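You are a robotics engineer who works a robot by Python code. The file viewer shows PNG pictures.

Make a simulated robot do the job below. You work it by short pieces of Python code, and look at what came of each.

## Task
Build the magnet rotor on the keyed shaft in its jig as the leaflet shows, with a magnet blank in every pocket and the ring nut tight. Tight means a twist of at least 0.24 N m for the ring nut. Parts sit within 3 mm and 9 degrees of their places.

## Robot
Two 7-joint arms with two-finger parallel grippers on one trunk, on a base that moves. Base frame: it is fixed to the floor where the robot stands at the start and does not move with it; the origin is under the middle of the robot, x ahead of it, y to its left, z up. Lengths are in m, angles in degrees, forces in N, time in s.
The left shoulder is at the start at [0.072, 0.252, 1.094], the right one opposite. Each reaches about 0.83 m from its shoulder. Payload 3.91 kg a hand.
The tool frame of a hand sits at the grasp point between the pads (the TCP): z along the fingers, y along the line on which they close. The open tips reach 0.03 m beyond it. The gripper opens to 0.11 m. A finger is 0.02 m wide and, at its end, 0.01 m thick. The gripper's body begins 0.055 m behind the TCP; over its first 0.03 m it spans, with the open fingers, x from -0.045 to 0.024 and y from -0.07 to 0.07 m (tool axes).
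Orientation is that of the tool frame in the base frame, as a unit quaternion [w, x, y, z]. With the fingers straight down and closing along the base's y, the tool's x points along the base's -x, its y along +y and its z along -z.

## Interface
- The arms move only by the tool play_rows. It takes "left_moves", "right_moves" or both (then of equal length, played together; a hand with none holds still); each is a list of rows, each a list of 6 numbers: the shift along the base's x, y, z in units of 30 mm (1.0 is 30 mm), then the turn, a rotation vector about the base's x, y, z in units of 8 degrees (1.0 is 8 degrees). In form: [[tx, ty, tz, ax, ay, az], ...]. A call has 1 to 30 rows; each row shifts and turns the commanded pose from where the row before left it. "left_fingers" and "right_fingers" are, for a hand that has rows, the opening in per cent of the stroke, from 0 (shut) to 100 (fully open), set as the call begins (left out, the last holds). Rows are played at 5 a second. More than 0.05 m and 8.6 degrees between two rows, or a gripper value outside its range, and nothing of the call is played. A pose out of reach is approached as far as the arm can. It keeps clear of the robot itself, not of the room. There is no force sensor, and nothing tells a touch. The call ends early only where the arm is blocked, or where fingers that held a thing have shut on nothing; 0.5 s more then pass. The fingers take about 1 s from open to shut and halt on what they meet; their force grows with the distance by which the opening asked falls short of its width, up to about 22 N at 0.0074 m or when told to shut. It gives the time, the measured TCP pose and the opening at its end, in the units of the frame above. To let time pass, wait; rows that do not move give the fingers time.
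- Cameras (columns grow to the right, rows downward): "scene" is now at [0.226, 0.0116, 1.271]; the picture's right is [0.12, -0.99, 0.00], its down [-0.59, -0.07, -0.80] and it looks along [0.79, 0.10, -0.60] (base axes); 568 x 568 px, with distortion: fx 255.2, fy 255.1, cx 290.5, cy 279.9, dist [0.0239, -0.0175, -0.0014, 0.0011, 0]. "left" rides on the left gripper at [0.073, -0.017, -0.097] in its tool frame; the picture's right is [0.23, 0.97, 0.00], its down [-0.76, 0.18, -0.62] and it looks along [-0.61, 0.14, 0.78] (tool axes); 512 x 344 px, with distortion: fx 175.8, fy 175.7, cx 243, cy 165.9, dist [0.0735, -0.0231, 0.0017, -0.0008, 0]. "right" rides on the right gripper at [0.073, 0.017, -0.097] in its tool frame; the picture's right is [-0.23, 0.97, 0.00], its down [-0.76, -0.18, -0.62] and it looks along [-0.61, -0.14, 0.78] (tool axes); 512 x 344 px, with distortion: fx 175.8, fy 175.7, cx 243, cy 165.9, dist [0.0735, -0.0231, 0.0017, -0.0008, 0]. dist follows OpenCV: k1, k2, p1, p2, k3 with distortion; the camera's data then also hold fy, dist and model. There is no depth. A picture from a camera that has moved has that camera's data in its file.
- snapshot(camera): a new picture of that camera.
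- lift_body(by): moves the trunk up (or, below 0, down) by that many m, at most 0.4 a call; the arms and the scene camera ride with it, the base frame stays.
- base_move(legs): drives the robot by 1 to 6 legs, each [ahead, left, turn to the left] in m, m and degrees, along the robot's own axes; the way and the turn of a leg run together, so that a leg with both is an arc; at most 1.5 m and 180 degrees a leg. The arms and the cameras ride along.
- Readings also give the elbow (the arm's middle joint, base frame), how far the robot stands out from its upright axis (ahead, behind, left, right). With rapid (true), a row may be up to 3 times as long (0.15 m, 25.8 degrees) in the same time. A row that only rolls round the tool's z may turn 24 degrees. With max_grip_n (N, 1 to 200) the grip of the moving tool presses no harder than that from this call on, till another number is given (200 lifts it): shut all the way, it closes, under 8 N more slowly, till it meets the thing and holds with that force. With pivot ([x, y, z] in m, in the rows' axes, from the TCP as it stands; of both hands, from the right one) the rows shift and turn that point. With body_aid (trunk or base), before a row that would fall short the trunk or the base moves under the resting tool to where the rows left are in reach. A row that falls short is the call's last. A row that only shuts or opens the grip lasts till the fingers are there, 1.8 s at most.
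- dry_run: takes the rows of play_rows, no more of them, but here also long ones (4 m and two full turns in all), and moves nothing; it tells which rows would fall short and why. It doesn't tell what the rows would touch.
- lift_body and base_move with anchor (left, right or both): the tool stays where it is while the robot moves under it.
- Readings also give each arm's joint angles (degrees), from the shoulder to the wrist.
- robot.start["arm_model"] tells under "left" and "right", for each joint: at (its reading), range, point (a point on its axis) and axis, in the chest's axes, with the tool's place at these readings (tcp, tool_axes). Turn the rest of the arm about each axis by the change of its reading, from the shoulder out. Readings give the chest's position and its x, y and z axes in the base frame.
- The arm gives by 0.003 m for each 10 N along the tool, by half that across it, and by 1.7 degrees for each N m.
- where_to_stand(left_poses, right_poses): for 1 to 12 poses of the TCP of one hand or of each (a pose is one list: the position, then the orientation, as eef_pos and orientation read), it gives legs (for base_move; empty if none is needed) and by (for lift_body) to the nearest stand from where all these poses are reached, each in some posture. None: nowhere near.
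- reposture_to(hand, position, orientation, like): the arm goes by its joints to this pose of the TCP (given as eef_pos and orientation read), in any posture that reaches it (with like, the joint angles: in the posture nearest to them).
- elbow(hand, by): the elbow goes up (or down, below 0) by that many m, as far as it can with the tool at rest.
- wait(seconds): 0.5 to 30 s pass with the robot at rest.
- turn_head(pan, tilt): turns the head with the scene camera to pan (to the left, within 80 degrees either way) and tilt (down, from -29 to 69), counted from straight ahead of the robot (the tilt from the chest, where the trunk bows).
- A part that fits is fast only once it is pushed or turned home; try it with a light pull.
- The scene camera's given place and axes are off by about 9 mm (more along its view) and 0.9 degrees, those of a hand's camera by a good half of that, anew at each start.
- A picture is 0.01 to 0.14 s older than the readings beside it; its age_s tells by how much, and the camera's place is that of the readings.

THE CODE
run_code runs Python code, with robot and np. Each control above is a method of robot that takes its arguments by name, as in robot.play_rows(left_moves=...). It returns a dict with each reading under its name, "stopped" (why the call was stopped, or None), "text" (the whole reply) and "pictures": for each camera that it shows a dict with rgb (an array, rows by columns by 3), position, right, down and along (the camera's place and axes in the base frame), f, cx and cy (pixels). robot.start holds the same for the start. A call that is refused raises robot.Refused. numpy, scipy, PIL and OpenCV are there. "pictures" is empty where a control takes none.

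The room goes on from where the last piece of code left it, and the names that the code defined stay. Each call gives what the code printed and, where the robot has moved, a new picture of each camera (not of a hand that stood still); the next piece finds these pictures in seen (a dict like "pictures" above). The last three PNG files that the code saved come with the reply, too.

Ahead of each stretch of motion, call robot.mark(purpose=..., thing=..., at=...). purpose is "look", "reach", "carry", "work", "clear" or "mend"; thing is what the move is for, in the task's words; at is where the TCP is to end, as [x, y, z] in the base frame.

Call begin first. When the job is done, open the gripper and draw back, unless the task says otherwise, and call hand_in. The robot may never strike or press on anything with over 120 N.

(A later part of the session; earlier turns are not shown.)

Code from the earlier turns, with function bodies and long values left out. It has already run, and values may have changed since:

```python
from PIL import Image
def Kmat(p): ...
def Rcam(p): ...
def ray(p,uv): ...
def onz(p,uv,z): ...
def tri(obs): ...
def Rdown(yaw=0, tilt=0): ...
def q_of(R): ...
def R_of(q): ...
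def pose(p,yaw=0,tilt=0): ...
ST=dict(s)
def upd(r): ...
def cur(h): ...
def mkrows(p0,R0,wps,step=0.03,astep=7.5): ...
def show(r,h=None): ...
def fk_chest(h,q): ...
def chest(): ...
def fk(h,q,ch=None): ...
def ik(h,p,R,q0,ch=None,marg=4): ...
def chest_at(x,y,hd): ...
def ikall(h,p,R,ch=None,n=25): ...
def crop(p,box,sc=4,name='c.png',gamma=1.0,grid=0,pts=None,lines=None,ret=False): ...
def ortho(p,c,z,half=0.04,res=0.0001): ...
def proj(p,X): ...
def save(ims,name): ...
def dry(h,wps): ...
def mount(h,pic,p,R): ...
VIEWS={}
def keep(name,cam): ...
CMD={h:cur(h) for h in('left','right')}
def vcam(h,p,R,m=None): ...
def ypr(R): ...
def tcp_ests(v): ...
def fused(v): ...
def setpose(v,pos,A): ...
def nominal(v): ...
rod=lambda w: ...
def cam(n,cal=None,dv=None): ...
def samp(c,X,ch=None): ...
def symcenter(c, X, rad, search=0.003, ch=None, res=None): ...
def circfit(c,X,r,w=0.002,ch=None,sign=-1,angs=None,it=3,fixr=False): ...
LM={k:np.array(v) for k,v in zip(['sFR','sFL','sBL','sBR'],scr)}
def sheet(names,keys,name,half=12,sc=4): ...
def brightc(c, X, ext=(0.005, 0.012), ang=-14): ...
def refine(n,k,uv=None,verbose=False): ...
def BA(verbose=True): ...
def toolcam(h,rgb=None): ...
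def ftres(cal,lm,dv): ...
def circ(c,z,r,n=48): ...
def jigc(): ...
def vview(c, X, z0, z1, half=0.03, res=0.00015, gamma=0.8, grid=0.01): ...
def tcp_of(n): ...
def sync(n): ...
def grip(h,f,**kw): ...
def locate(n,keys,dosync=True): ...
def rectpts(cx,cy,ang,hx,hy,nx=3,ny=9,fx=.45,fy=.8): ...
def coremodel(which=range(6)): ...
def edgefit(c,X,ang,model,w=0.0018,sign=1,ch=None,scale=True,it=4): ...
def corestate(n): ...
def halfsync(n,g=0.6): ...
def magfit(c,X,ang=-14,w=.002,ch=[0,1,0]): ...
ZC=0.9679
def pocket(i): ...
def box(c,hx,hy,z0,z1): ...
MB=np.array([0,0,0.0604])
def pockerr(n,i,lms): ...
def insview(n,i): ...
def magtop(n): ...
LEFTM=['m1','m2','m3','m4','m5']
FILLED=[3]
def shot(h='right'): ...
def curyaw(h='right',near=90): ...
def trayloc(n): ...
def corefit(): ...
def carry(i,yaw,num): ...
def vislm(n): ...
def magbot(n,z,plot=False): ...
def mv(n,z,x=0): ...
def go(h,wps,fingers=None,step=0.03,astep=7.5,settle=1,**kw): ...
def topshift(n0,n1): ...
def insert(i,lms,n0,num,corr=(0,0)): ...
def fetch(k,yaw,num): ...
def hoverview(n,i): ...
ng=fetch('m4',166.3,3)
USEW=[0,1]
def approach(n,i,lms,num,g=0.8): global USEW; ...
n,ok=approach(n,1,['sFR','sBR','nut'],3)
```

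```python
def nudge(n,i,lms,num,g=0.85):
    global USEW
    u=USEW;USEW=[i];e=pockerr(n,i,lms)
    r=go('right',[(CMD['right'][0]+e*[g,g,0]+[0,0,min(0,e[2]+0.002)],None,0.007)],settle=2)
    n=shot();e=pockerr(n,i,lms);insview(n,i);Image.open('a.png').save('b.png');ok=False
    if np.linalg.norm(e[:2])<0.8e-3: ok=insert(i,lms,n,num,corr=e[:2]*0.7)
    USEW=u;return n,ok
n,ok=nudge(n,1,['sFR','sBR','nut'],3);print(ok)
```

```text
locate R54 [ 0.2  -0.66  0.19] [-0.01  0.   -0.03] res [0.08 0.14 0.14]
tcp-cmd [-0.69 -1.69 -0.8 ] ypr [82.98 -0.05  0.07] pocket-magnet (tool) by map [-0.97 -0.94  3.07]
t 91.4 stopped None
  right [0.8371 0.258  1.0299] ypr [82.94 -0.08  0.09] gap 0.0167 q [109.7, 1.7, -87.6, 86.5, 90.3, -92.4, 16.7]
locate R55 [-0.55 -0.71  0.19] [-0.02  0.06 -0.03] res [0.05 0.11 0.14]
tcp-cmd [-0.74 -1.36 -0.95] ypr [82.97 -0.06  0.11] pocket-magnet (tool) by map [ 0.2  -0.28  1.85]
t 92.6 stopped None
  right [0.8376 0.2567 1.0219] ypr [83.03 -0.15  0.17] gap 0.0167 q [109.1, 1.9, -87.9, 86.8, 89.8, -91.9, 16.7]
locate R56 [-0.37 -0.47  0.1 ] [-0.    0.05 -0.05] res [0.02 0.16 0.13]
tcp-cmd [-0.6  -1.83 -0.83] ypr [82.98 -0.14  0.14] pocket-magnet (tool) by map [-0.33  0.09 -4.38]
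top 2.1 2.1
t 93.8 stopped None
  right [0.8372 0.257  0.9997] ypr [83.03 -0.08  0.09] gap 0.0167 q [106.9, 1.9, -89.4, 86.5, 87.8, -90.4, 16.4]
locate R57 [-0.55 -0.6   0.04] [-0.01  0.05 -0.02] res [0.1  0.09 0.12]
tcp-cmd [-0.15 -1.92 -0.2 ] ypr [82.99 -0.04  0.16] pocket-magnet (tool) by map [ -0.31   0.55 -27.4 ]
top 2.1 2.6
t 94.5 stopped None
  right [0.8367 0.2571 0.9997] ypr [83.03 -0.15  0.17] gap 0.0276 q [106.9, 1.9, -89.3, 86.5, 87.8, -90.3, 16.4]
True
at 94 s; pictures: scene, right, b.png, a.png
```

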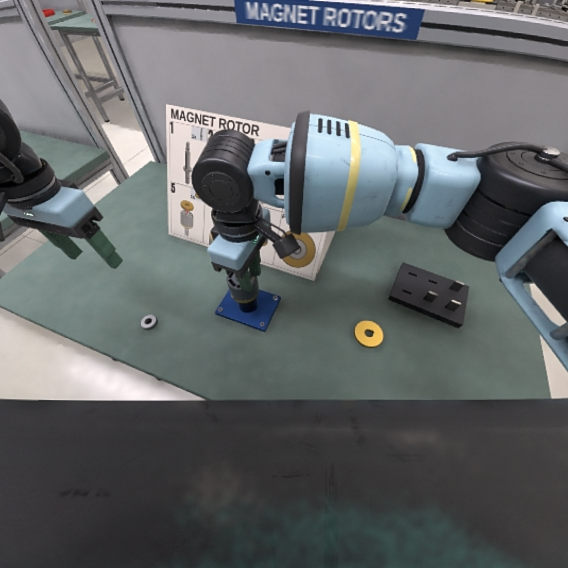

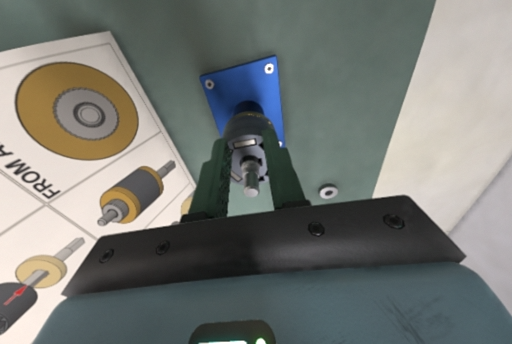

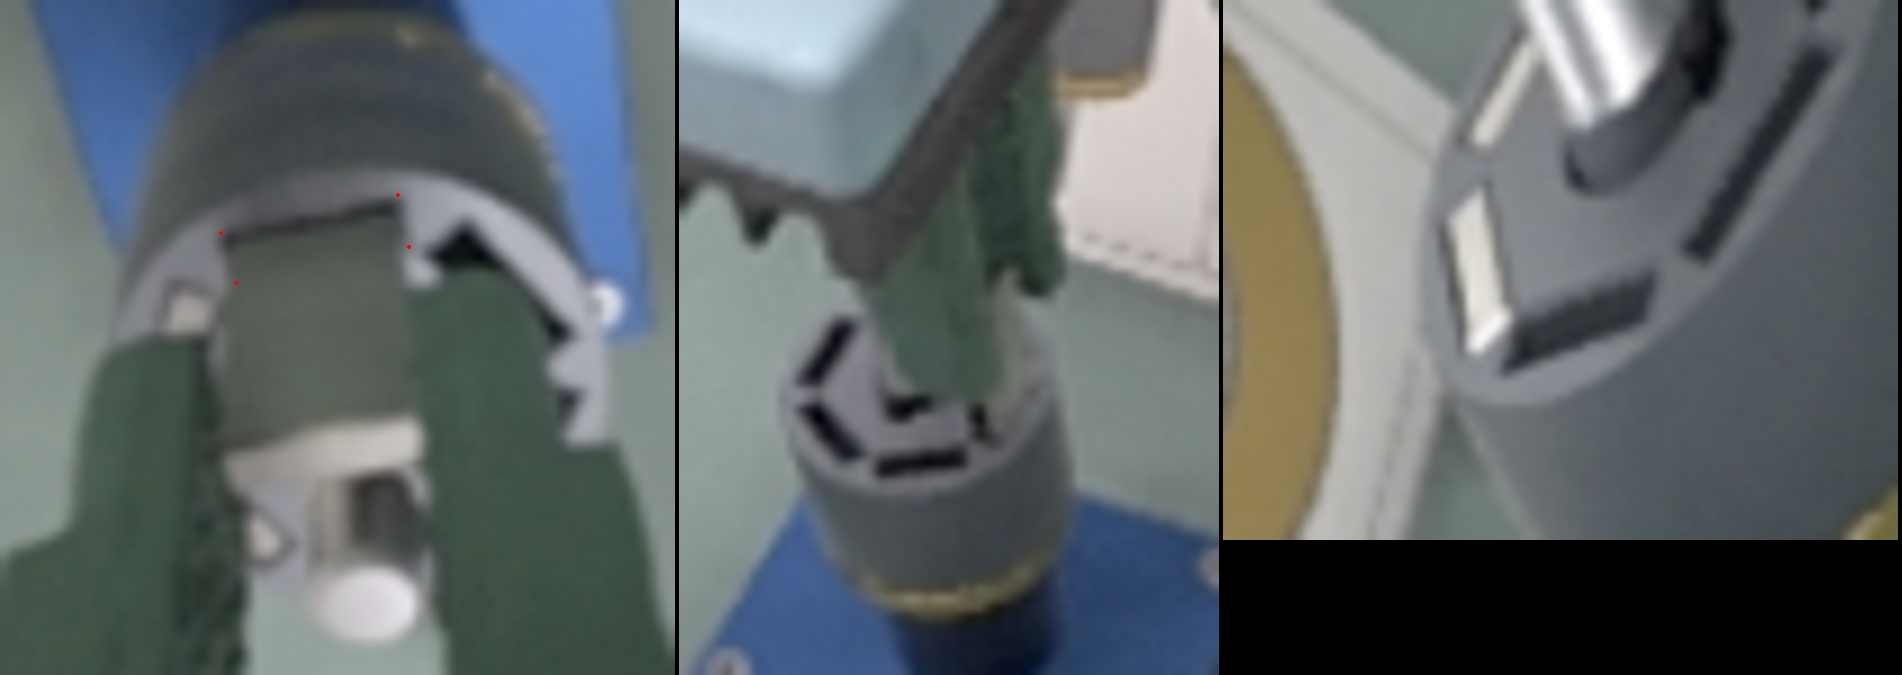

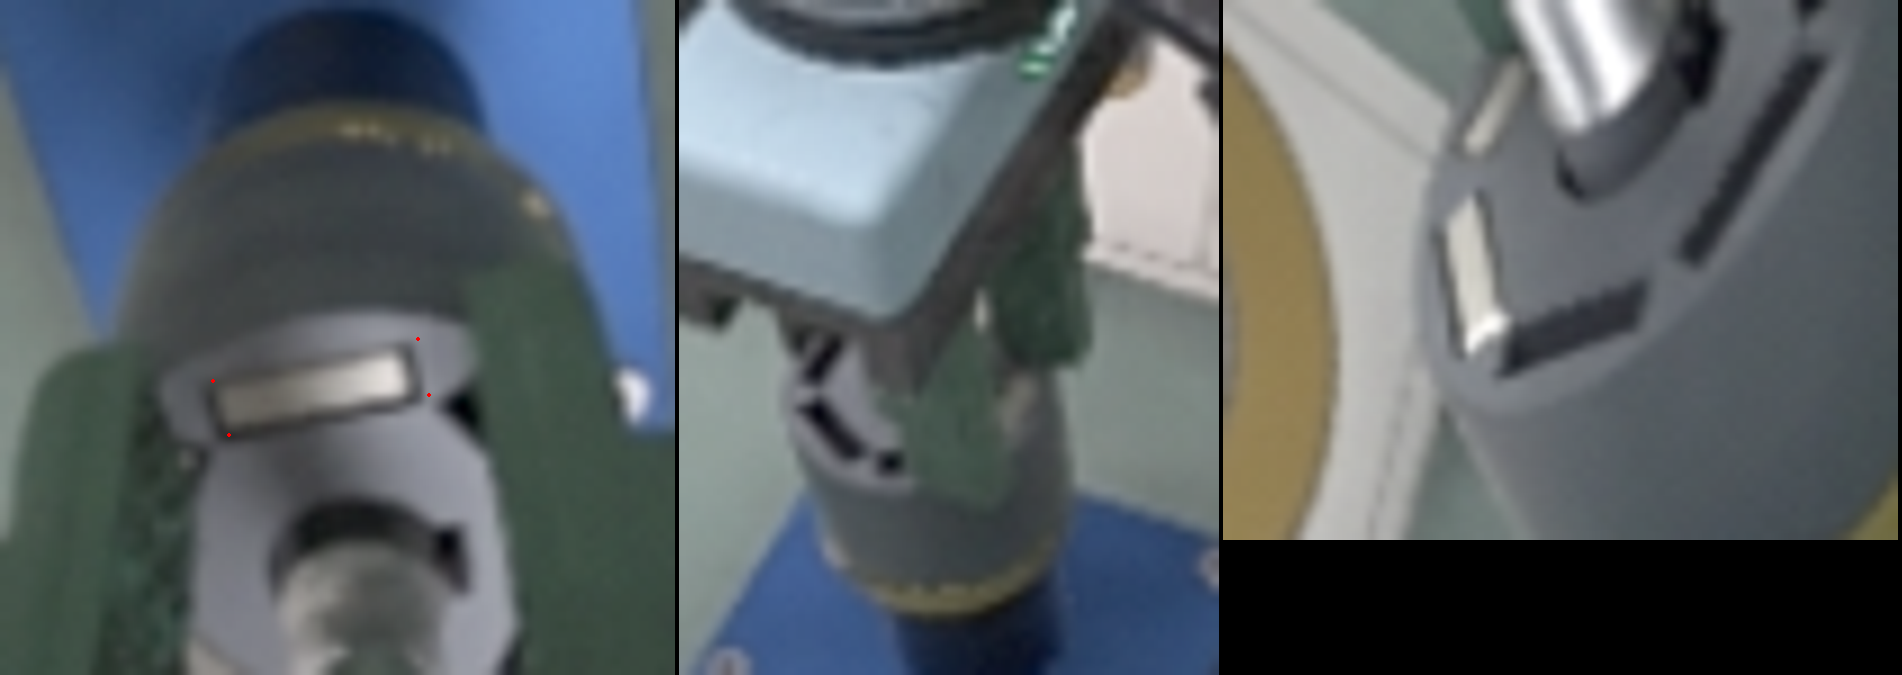

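```python
ng=fetch('m5',-13.7,4);corefit()
CC=np.array([0.8396,0.2782])
n=carry(0,23.4,4);USEW=[0,5];e=hoverview(n,0)
```

```text
t 98.2 stopped None
  right [ 0.9861 -0.1608  0.9436] ypr [-13.78   0.24   0.09] gap 0.027 q [100.0, 64.1, -89.5, 102.1, 84.5, -83.1, 67.0]
tray ['m1', 'm2', 'm5'] [-1.26 -0.81 -0.31]
err [-0.95 -1.79 -1.3 ] ypr [-13.76   0.22   0.07] cmd [-13.7   0.    0. ]
t 99.0 stopped None
  right [ 0.9868 -0.1604  0.9277] ypr [-13.78   0.14   0.21] gap 0.027 q [99.5, 63.3, -91.7, 101.0, 83.8, -80.5, 66.8]
tray ['m1', 'm2'] [-0.82  0.29 -0.22]
rel [ 0.0006 -0.0001  0.0212] [ 0.0003 -0.0001  0.0212] 0.17886014126469763 {'scale': np.float64(1.0), 'grow': np.float64(-0.26), 'med': 0.051, 'n': 24}
t 99.5 stopped None
  right [ 0.9865 -0.1605  0.9277] ypr [-13.89   0.01   0.11] gap 0.0172 q [99.5, 63.4, -91.7, 101.0, 83.7, -80.5, 66.9]
tray ['m1', 'm2'] [-0.66  0.35  0.27]
R61 MB [0.0007 0.     0.0607] top edge 2.5
locate L62 [-0.12 -0.62 -0.1 ] [-0.04  0.02  0.  ] res [0.1  0.03 0.06 0.05]
left core (array([0.8397, 0.2775, 0.9679]), np.float64(173.1249282487249), {'scale': np.float64(1.0), 'grow': np.float64(-0.37), 'med': 0.218, 'n': 48})
t 103.8 stopped None
  right [0.8225 0.2693 1.0436] ypr [23.07  0.07  0.25] gap 0.0172 q [111.1, -0.5, -86.8, 86.2, 91.7, -93.1, 78.3]
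locate R63 [-1.41  0.27  0.46] [-0.07  0.1  -0.  ] res [0.15 0.16 0.14 0.17]
tcp-cmd [-0.07 -0.17  0.62] ypr [23.22  0.11  0.26] pocket-magnet (tool) by map [-0.28 -0.22 15.62]
  core [0.8399 0.2776 0.9679] 173.32 {'scale': np.float64(1.0), 'grow': np.float64(-0.15), 'med': 0.045, 'n': 30} direct [-0.34 -0.86 15.61]
['sFR', 'sFL', 'dB', 'nut'] top edge 2.3
at 104 s; pictures: scene, right, a.png, b.png
```

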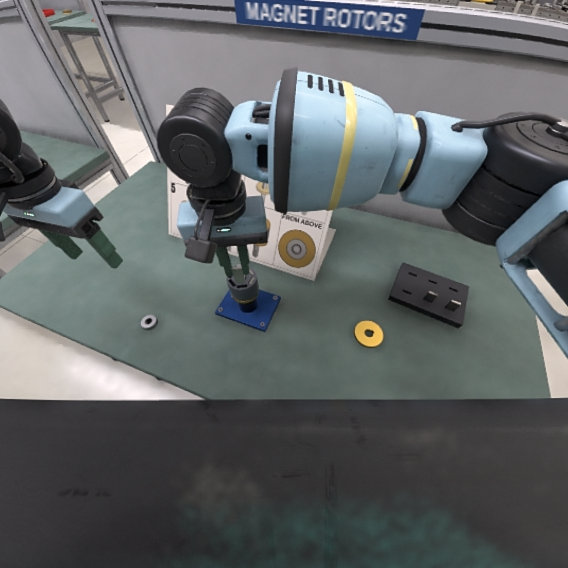

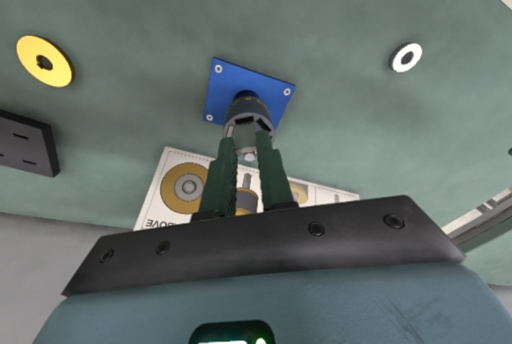

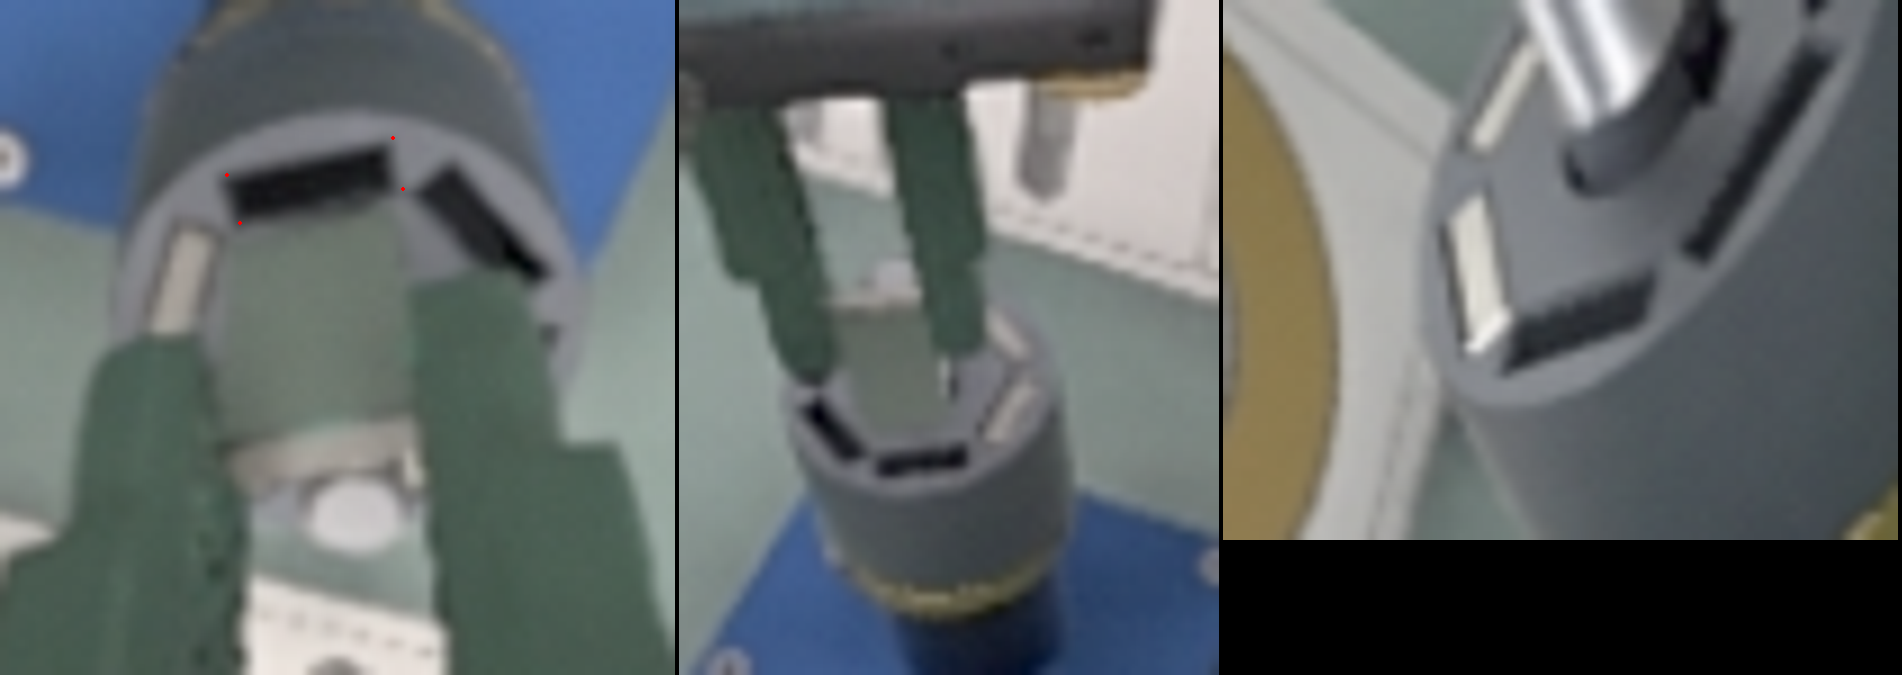

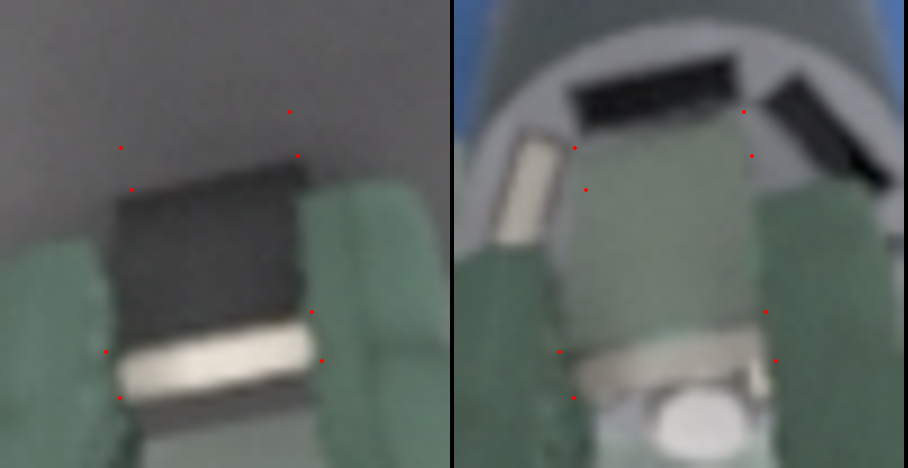

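```python
MB[0]=0.0002;CC=np.array([0.8398,0.2776]);CA=173.3
L=['sFR','sFL','sBR','dB','nut']
n,ok=approach(n,0,L,4);print(ok)
```

```text
locate R63 [-1.42  0.32  0.46] [-0.07  0.1  -0.01] res [0.13 0.14 0.07 0.15 0.17]
tcp-cmd [-0.08 -0.13  0.62] ypr [23.22  0.11  0.25] pocket-magnet (tool) by map [ 0.28 -0.85 15.61]
  core [0.8399 0.2776 0.9679] 173.3 {'scale': np.float64(1.0), 'grow': np.float64(-0.13), 'med': 0.047, 'n': 28} direct [ 0.13 -0.86 15.61]
t 104.4 stopped None
  right [0.821  0.2699 1.031 ] ypr [23.07  0.18  0.27] gap 0.0172 q [109.9, -0.5, -87.6, 86.5, 90.7, -92.3, 78.5]
locate R64 [-0.6   0.22  2.1 ] [-0.05 -0.   -0.08] res [0.08 0.07 0.17 0.21 0.06]
tcp-cmd [-0.62 -0.38  2.21] ypr [23.21  0.13  0.15] pocket-magnet (tool) by map [-0.52 -0.04  4.29]
t 105.7 stopped None
  right [0.8223 0.2703 1.0217] ypr [23.07  0.07  0.25] gap 0.0172 q [109.0, -0.5, -88.2, 86.3, 89.8, -91.5, 78.4]
locate R65 [-0.42  0.15  0.81] [-0.06 -0.    0.03] res [0.03 0.14 0.1  0.08 0.12]
tcp-cmd [-0.31 -0.05  0.87] ypr [23.2   0.12  0.22] pocket-magnet (tool) by map [ 0.39 -0.23 -5.83]
top 2.2 2.2
t 106.8 stopped None
  right [0.8218 0.2694 0.9995] ypr [23.07  0.07  0.25] gap 0.0172 q [107.7, -0.5, -90.6, 86.3, 88.7, -89.1, 78.3]
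locate R66 [-0.84 -0.04  1.06] [-0.02  0.04  0.05] res [0.04 0.07 0.03 0.05 0.09]
tcp-cmd [-0.29  0.18  1.88] ypr [23.23  0.12  0.21] pocket-magnet (tool) by map [  0.36  -0.22 -27.77]
top 2.2 2.7
t 107.4 stopped None
  right [0.8215 0.2694 0.9994] ypr [23.07 -0.02  0.11] gap 0.027 q [107.8, -0.5, -90.6, 86.3, 88.6, -89.2, 78.4]
True
at 107 s; pictures: scene, right, b.png, a.png
```

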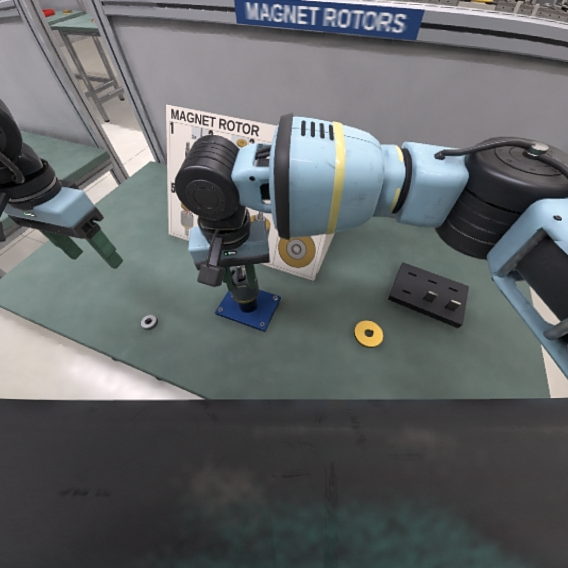

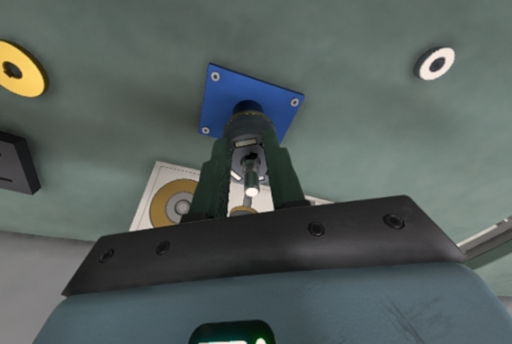

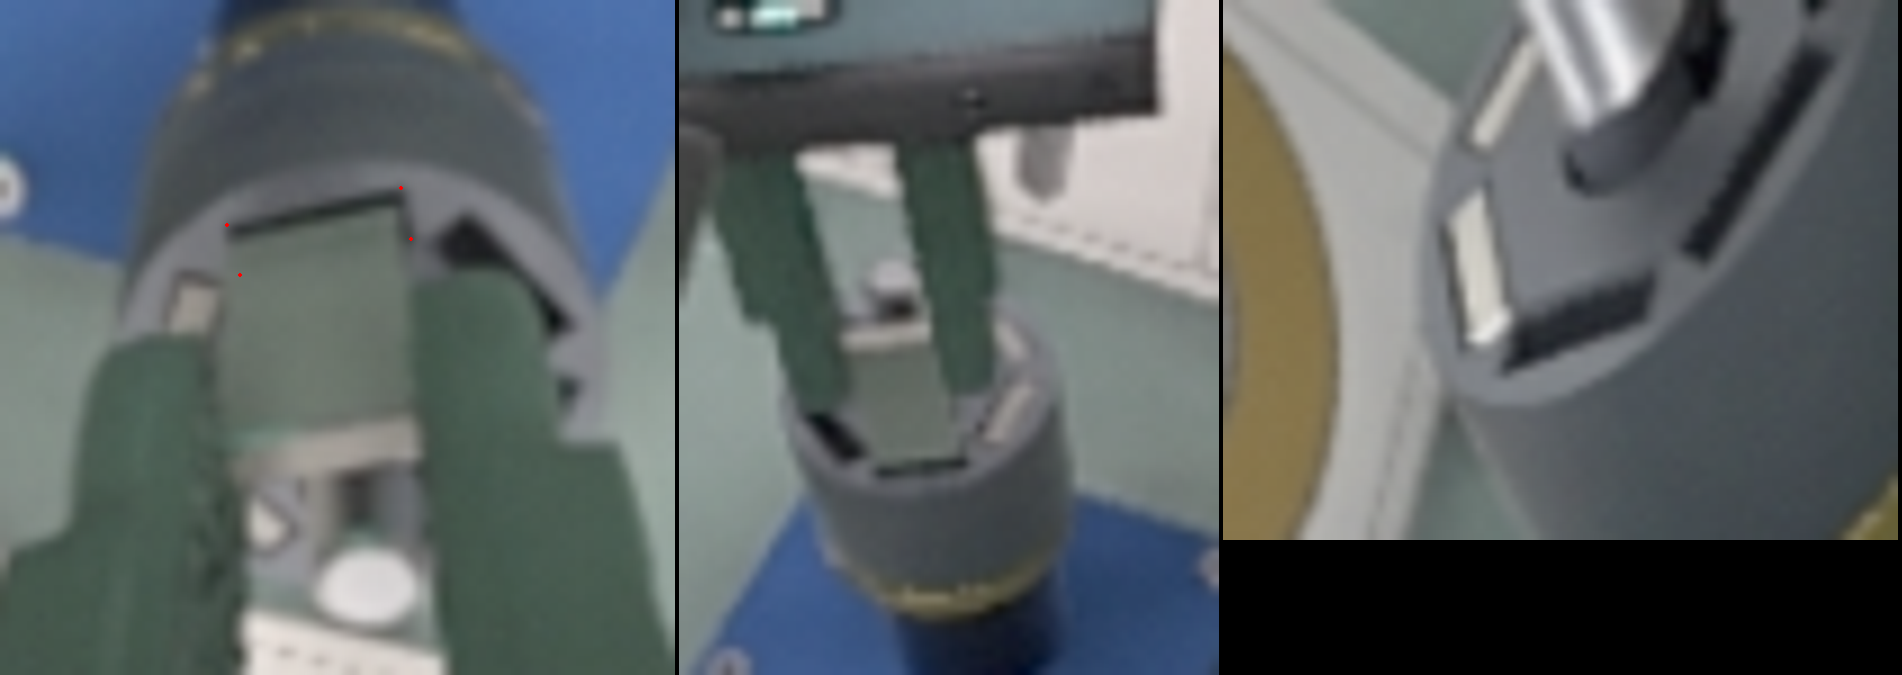

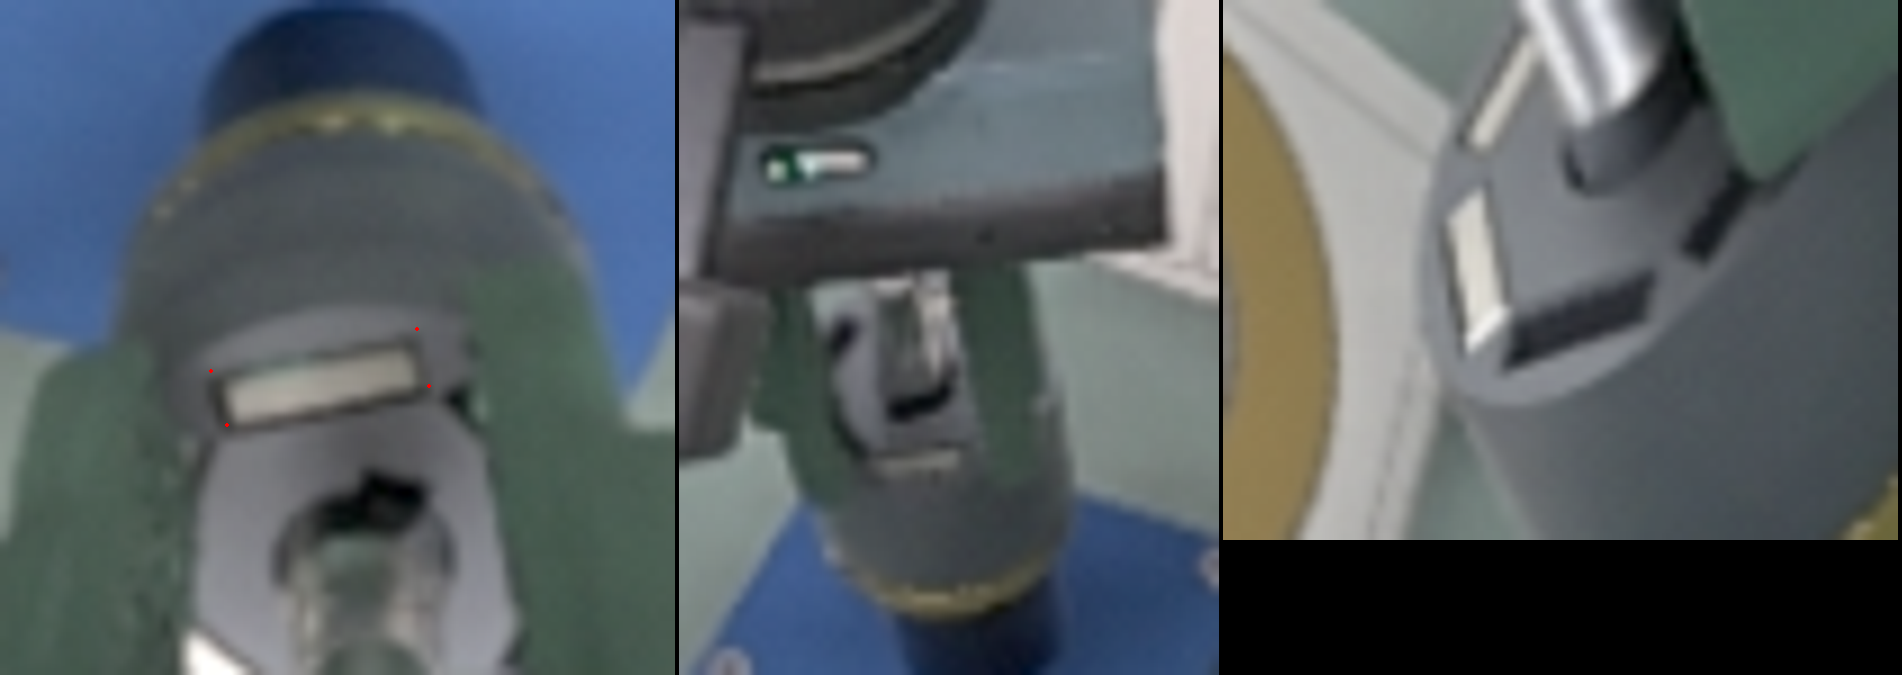

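```python
ng=fetch('m2',-13.7,5);corefit()
n=carry(5,-36.7,5);USEW=[5,4];e=hoverview(n,5)
```

```text
t 111.0 stopped None
  right [ 0.9332 -0.1484  0.944 ] ypr [-13.78   0.04   0.34] gap 0.027 q [101.6, 67.9, -92.9, 114.5, 83.2, -81.9, 75.7]
tray ['m1', 'm2'] [-0.93  0.69 -0.41]
err [ 0.83 -1.27 -1.43] ypr [-13.7    0.09   0.27] cmd [-13.7   0.    0. ]
t 111.8 stopped None
  right [ 0.9327 -0.1441  0.928 ] ypr [-13.78   0.14   0.21] gap 0.027 q [99.8, 67.2, -93.5, 113.9, 81.7, -80.1, 76.0]
tray ['m1'] [-0.2  -0.68 -0.21]
rel [ 0.0007 -0.0007  0.0217] [ 0.0005 -0.0005  0.0217] -0.1160301420395284 {'scale': np.float64(1.0), 'grow': np.float64(-0.27), 'med': 0.071, 'n': 24}
t 112.3 stopped None
  right [ 0.9326 -0.1442  0.9281] ypr [-13.78   0.14   0.21] gap 0.0173 q [99.8, 67.2, -93.5, 113.9, 81.7, -80.2, 76.1]
tray ['m1'] [-0.5  -0.41 -0.39]
R70 MB [0.0003 0.     0.0606] top edge 2.3
locate L71 [-0.18 -0.66 -0.1 ] [-0.04  0.02  0.01] res [0.09 0.03 0.06 0.05]
left core (array([0.8397, 0.2774, 0.9679]), np.float64(173.55120809016861), {'scale': np.float64(1.0), 'grow': np.float64(-0.29), 'med': 0.223, 'n': 48})
t 116.2 stopped None
  right [0.8245 0.2916 1.0446] ypr [-36.73   0.07  -0.14] gap 0.0173 q [112.5, -4.4, -88.1, 80.0, 93.0, -92.1, 136.1]
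locate R72 [-0.1  -0.01 -0.08] [0.   0.01 0.  ] res [0.03 0.03]
tcp-cmd [1.49 1.21 1.92] ypr [-36.73   0.1   -0.05] pocket-magnet (tool) by map [ 0.33 -1.8  16.92]
  core [0.8397 0.2773 0.9679] 173.46 {'scale': np.float64(1.0), 'grow': np.float64(-0.09), 'med': 0.093, 'n': 37} direct [ 0.17 -2.17 16.92]
['sFR', 'sFL'] top edge 2.3
at 116 s; pictures: scene, right, a.png, b.png
```

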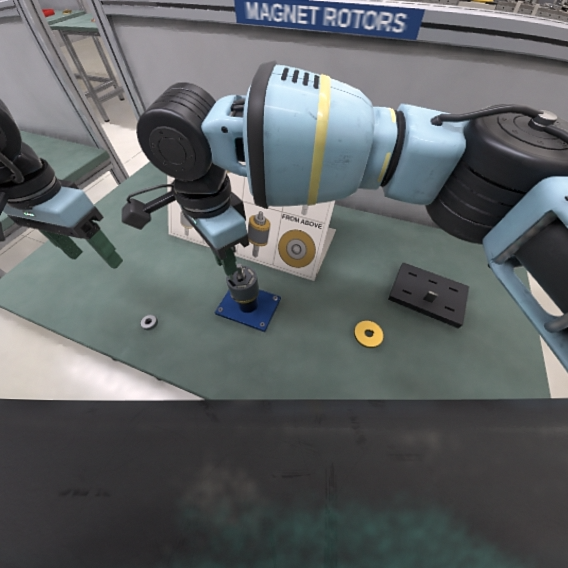

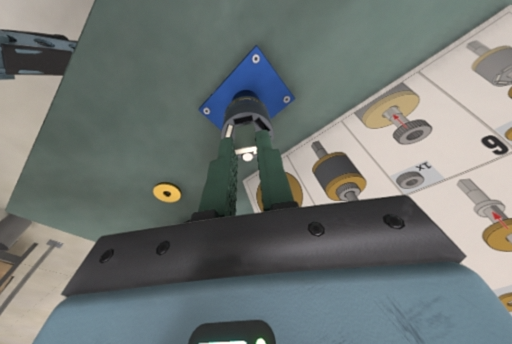

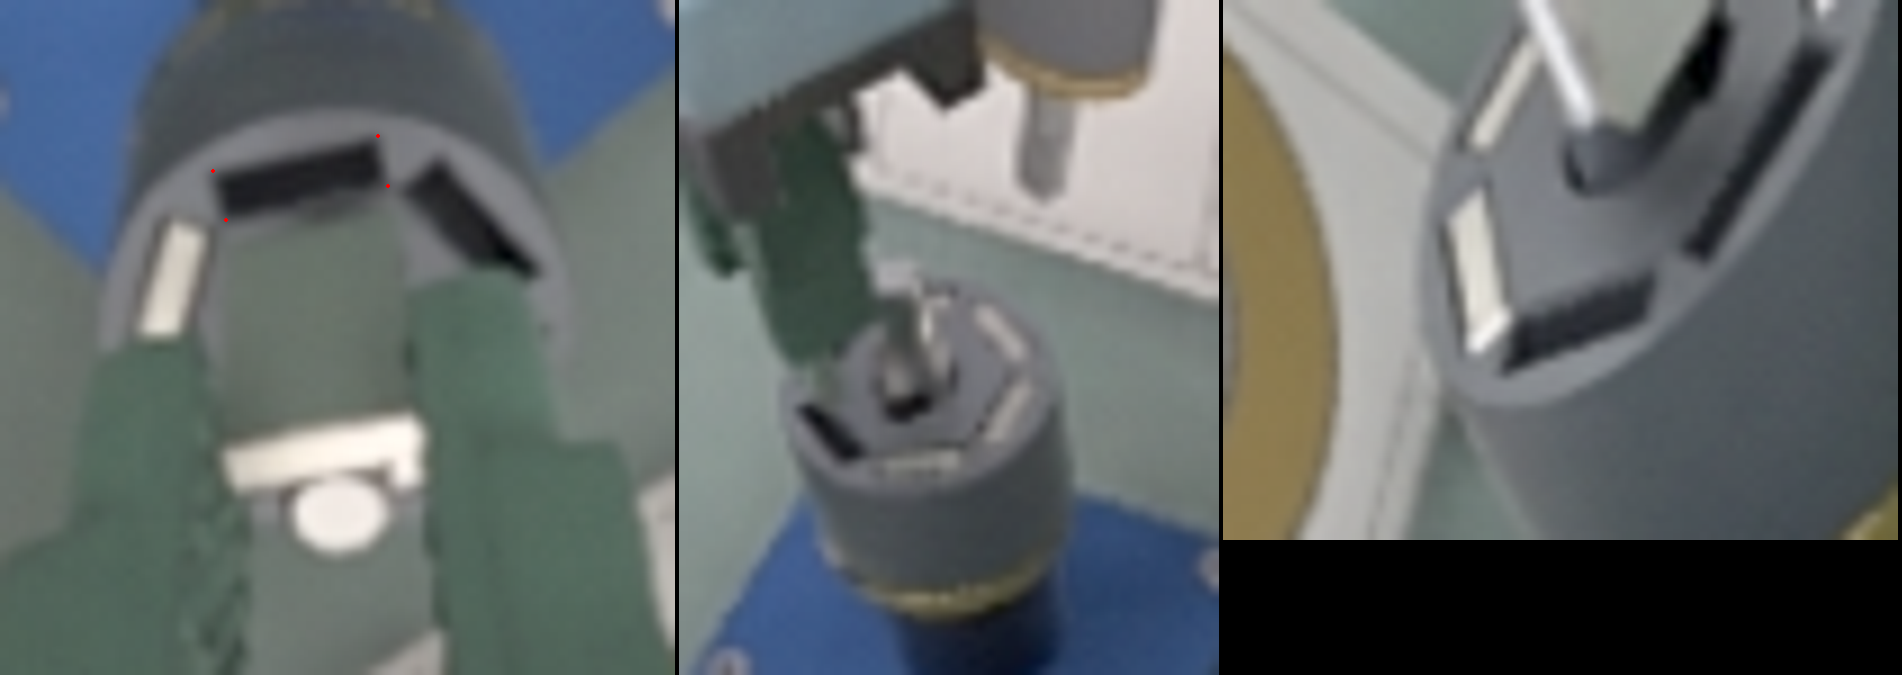

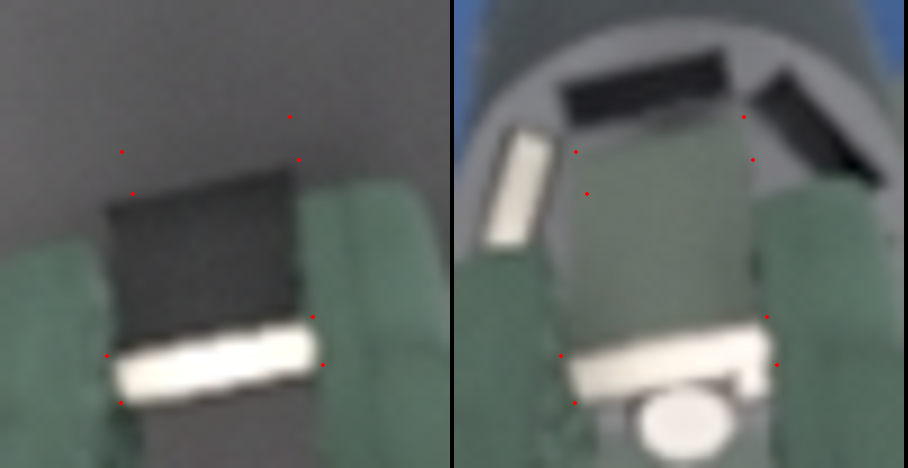

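```python
MB[0]=0.0001;CC=np.array([0.8397,0.2774]);CA=173.4
L=['sFR','sFL','sBL','dB']
n,ok=approach(n,5,L,5);print(ok)
```

```text
locate R72 [-0.12 -0.01 -0.06] [-0.02  0.01 -0.03] res [0.13 0.09 0.17 0.07]
tcp-cmd [1.44 1.15 1.96] ypr [-36.77   0.09  -0.06] pocket-magnet (tool) by map [ 0.48 -1.95 16.97]
  core [0.8397 0.2771 0.9679] 173.36 {'scale': np.float64(1.0), 'grow': np.float64(-0.08), 'med': 0.081, 'n': 36} direct [ 0.31 -2.17 16.97]
t 117.2 stopped None
  right [0.8237 0.2904 1.031 ] ypr [-36.73   0.07  -0.14] gap 0.0173 q [111.0, -4.2, -89.1, 80.7, 91.7, -91.0, 136.7]
locate R73 [-0.88 -0.03  0.09] [-0.05  0.07 -0.03] res [0.08 0.14 0.13 0.11]
tcp-cmd [1.02 1.35 1.26] ypr [-36.82   0.11  -0.12] pocket-magnet (tool) by map [-0.31 -0.15  2.  ]
t 118.3 stopped None
  right [0.8237 0.2897 1.0235] ypr [-36.73   0.07  -0.14] gap 0.0173 q [110.4, -4.0, -89.5, 81.0, 91.2, -90.5, 136.7]
locate R74 [-0.5   0.77  0.28] [ 0.01  0.03 -0.02] res [0.07 0.15 0.08 0.12]
tcp-cmd [1.23 0.65 1.17] ypr [-36.79   0.14  -0.07] pocket-magnet (tool) by map [ 0.53  0.35 -4.59]
top 2.4 2.3
t 119.6 stopped None
  right [0.824  0.2902 0.9999] ypr [-36.73   0.07  -0.14] gap 0.0173 q [108.2, -4.2, -91.0, 80.8, 89.2, -88.9, 136.6]
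locate R75 [-0.82  0.41  0.09] [-0.02  0.05 -0.04] res [0.07 0.12 0.12 0.12]
tcp-cmd [1.03 0.96 1.94] ypr [-36.79   0.11  -0.08] pocket-magnet (tool) by map [  0.     0.02 -27.93]
top 2.4 2.3
t 120.2 stopped None
  right [0.8239 0.29   0.9999] ypr [-36.83  -0.07   0.14] gap 0.0272 q [108.2, -4.2, -91.0, 80.9, 89.1, -88.9, 136.7]
True
at 120 s; pictures: scene, right, b.png, a.png
```

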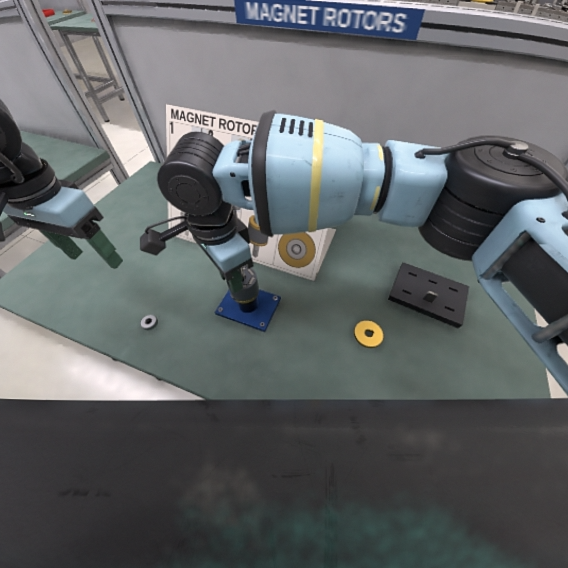

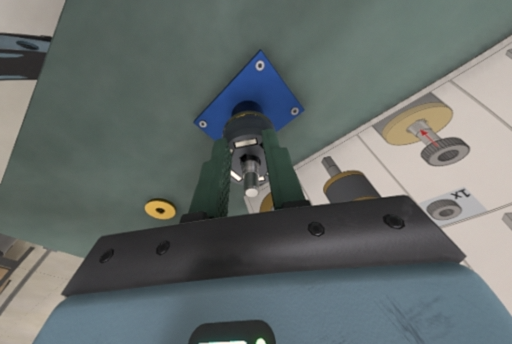

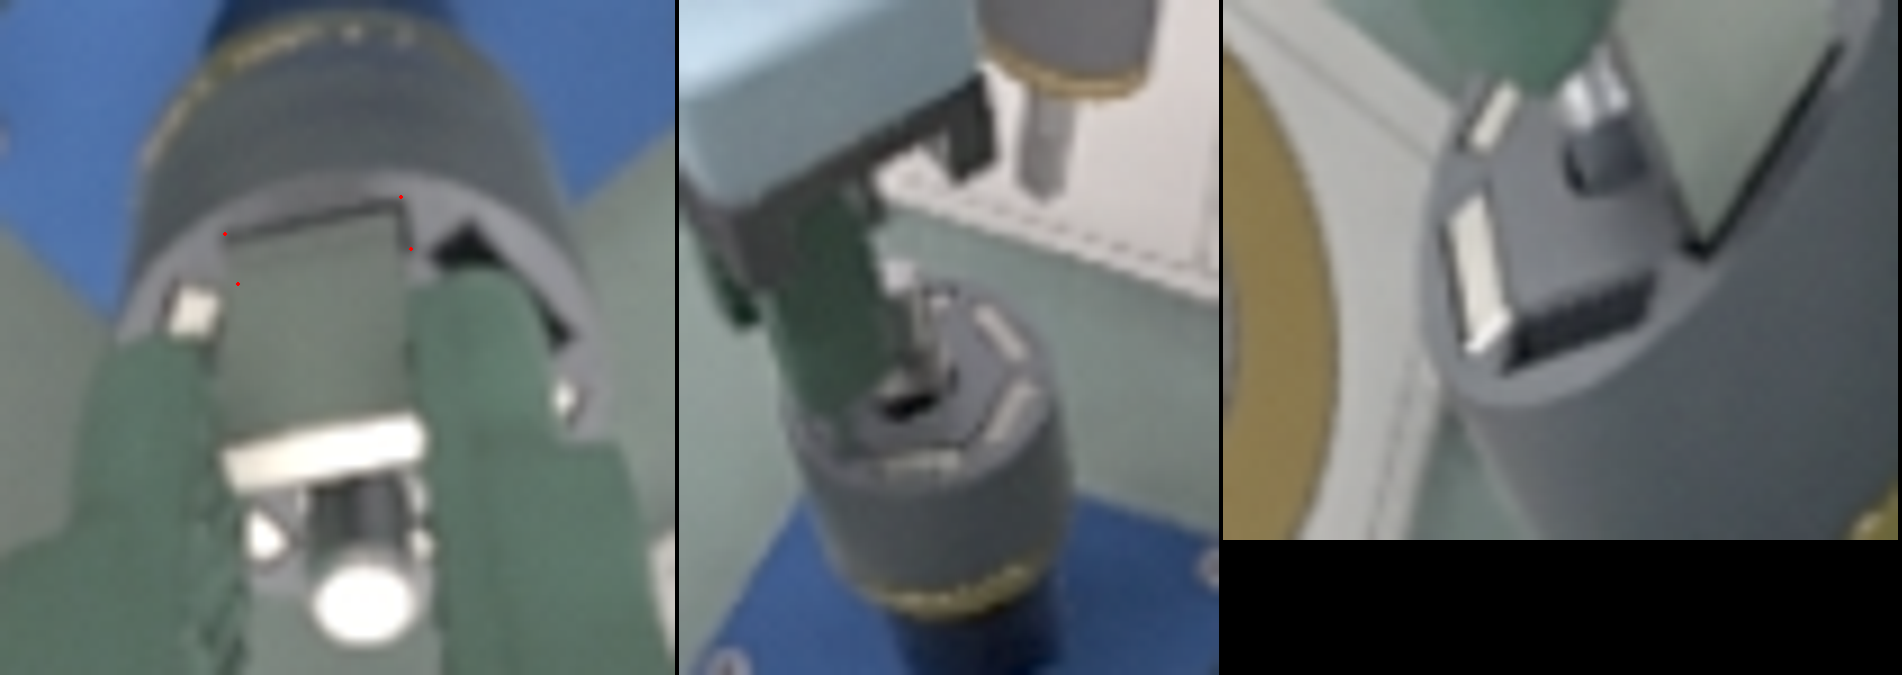

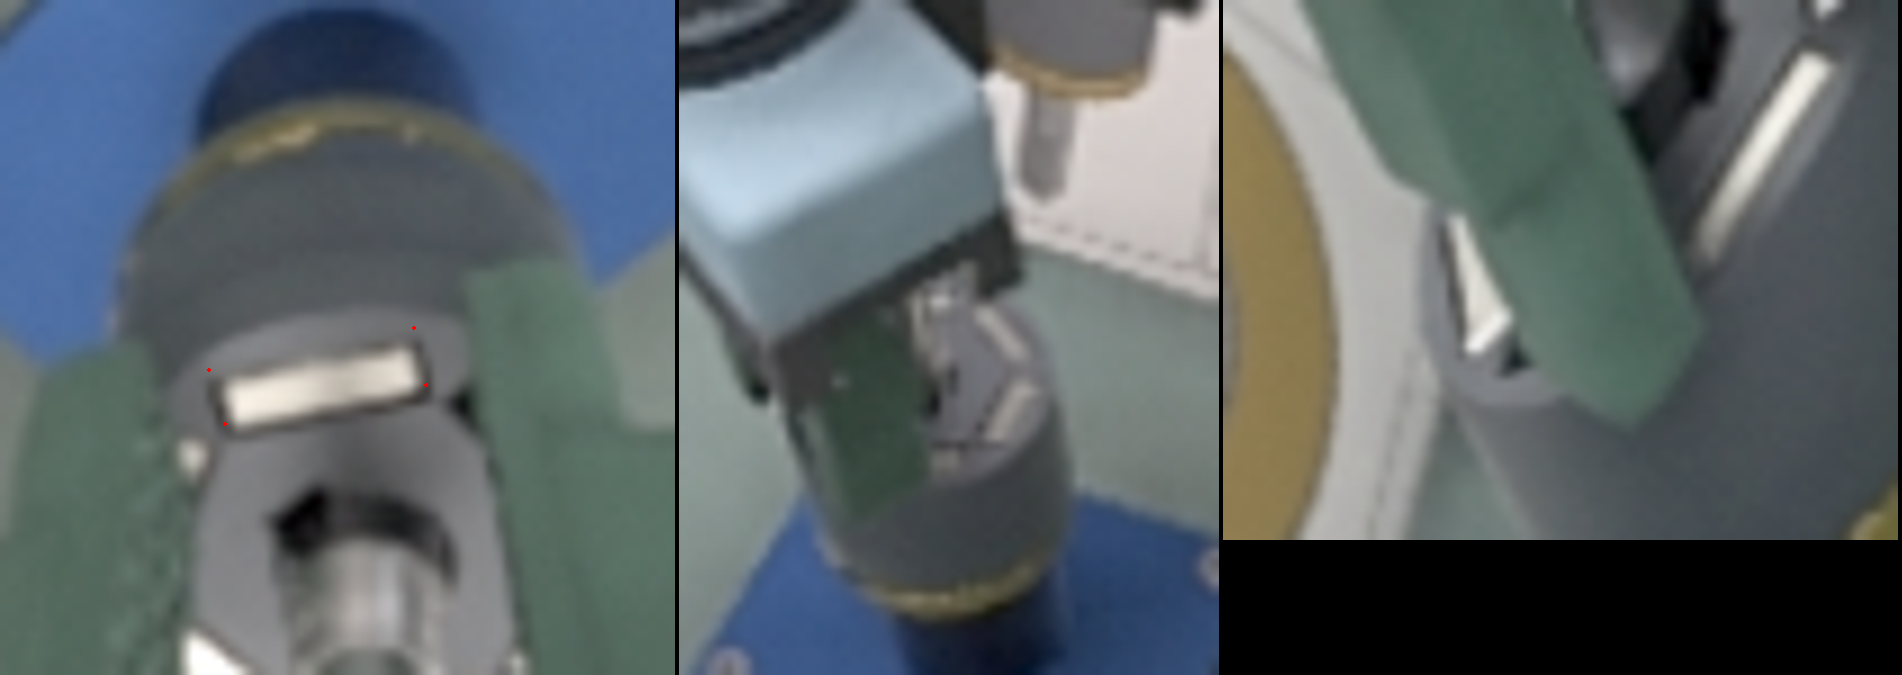

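```python
ng=fetch('m1',-13.7,6);corefit()
X,a,i=magfit(toolcam('right',VIEWS[ng]['rgb']),MB-[0,0,.039],0);print(X,a,i);MB[0]=X[0]
n=carry(4,83.4,6);USEW=[4];e=hoverview(n,4)
```

```text
t 123.6 stopped None
  right [ 0.9427 -0.1018  0.9463] ypr [-14.25  -0.09   0.24] gap 0.0269 q [102.9, 60.0, -93.9, 111.4, 83.6, -82.3, 81.0]
tray ['m1'] [-0.53  1.1  -0.55]
err [0.66 0.81 0.56] ypr [-14.22   0.01   0.26] cmd [-13.7   0.    0. ]
t 124.4 stopped None
  right [ 0.9433 -0.1027  0.9269] ypr [-14.25   0.01   0.11] gap 0.0269 q [101.0, 59.6, -94.5, 110.7, 81.9, -80.5, 81.0]
tray [] [0. 0. 0.]
rel [0.0016 0.0003 0.0213] [ 0.0003 -0.0004  0.0213] -0.30831755200376004 {'scale': np.float64(1.0), 'grow': np.float64(-0.28), 'med': 0.037, 'n': 24}
t 124.9 stopped None
  right [ 0.9433 -0.1026  0.9271] ypr [-13.89  -0.1    0.13] gap 0.0169 q [100.9, 59.6, -94.5, 110.7, 81.9, -80.5, 80.6]
tray [] [0. 0. 0.]
R79 MB [0.0014 0.     0.0604] top edge 2.1
locate L80 [-0.21 -0.4   0.07] [-0.04  0.02 -0.  ] res [0.06 0.04 0.04 0.02]
left core (array([0.8396, 0.2774, 0.9679]), np.float64(173.33126504570336), {'scale': np.float64(1.0), 'grow': np.float64(-0.22), 'med': 0.254, 'n': 24})
[-0.0003  0.      0.0214] -0.021491115838128096 {'scale': np.float64(1.0), 'grow': np.float64(-0.25), 'med': 0.068, 'n': 24}
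t 129.2 stopped None
  right [0.8416 0.2996 1.0429] ypr [82.94 -0.26 -0.23] gap 0.0169 q [112.1, -5.7, -87.9, 75.1, 92.0, -92.3, 12.9]
locate R81 [-0.13 -0.51 -0.  ] [-0.02  0.02 -0.06] res [0.09 0.21 0.08]
tcp-cmd [-0.66  0.67 -0.13] ypr [82.85 -0.18 -0.16] pocket-magnet (tool) by map [ 0.82 -0.53 14.87]
['sFR', 'sBR', 'nut'] top edge 1.8
at 129 s; pictures: scene, right, a.png, b.png
```

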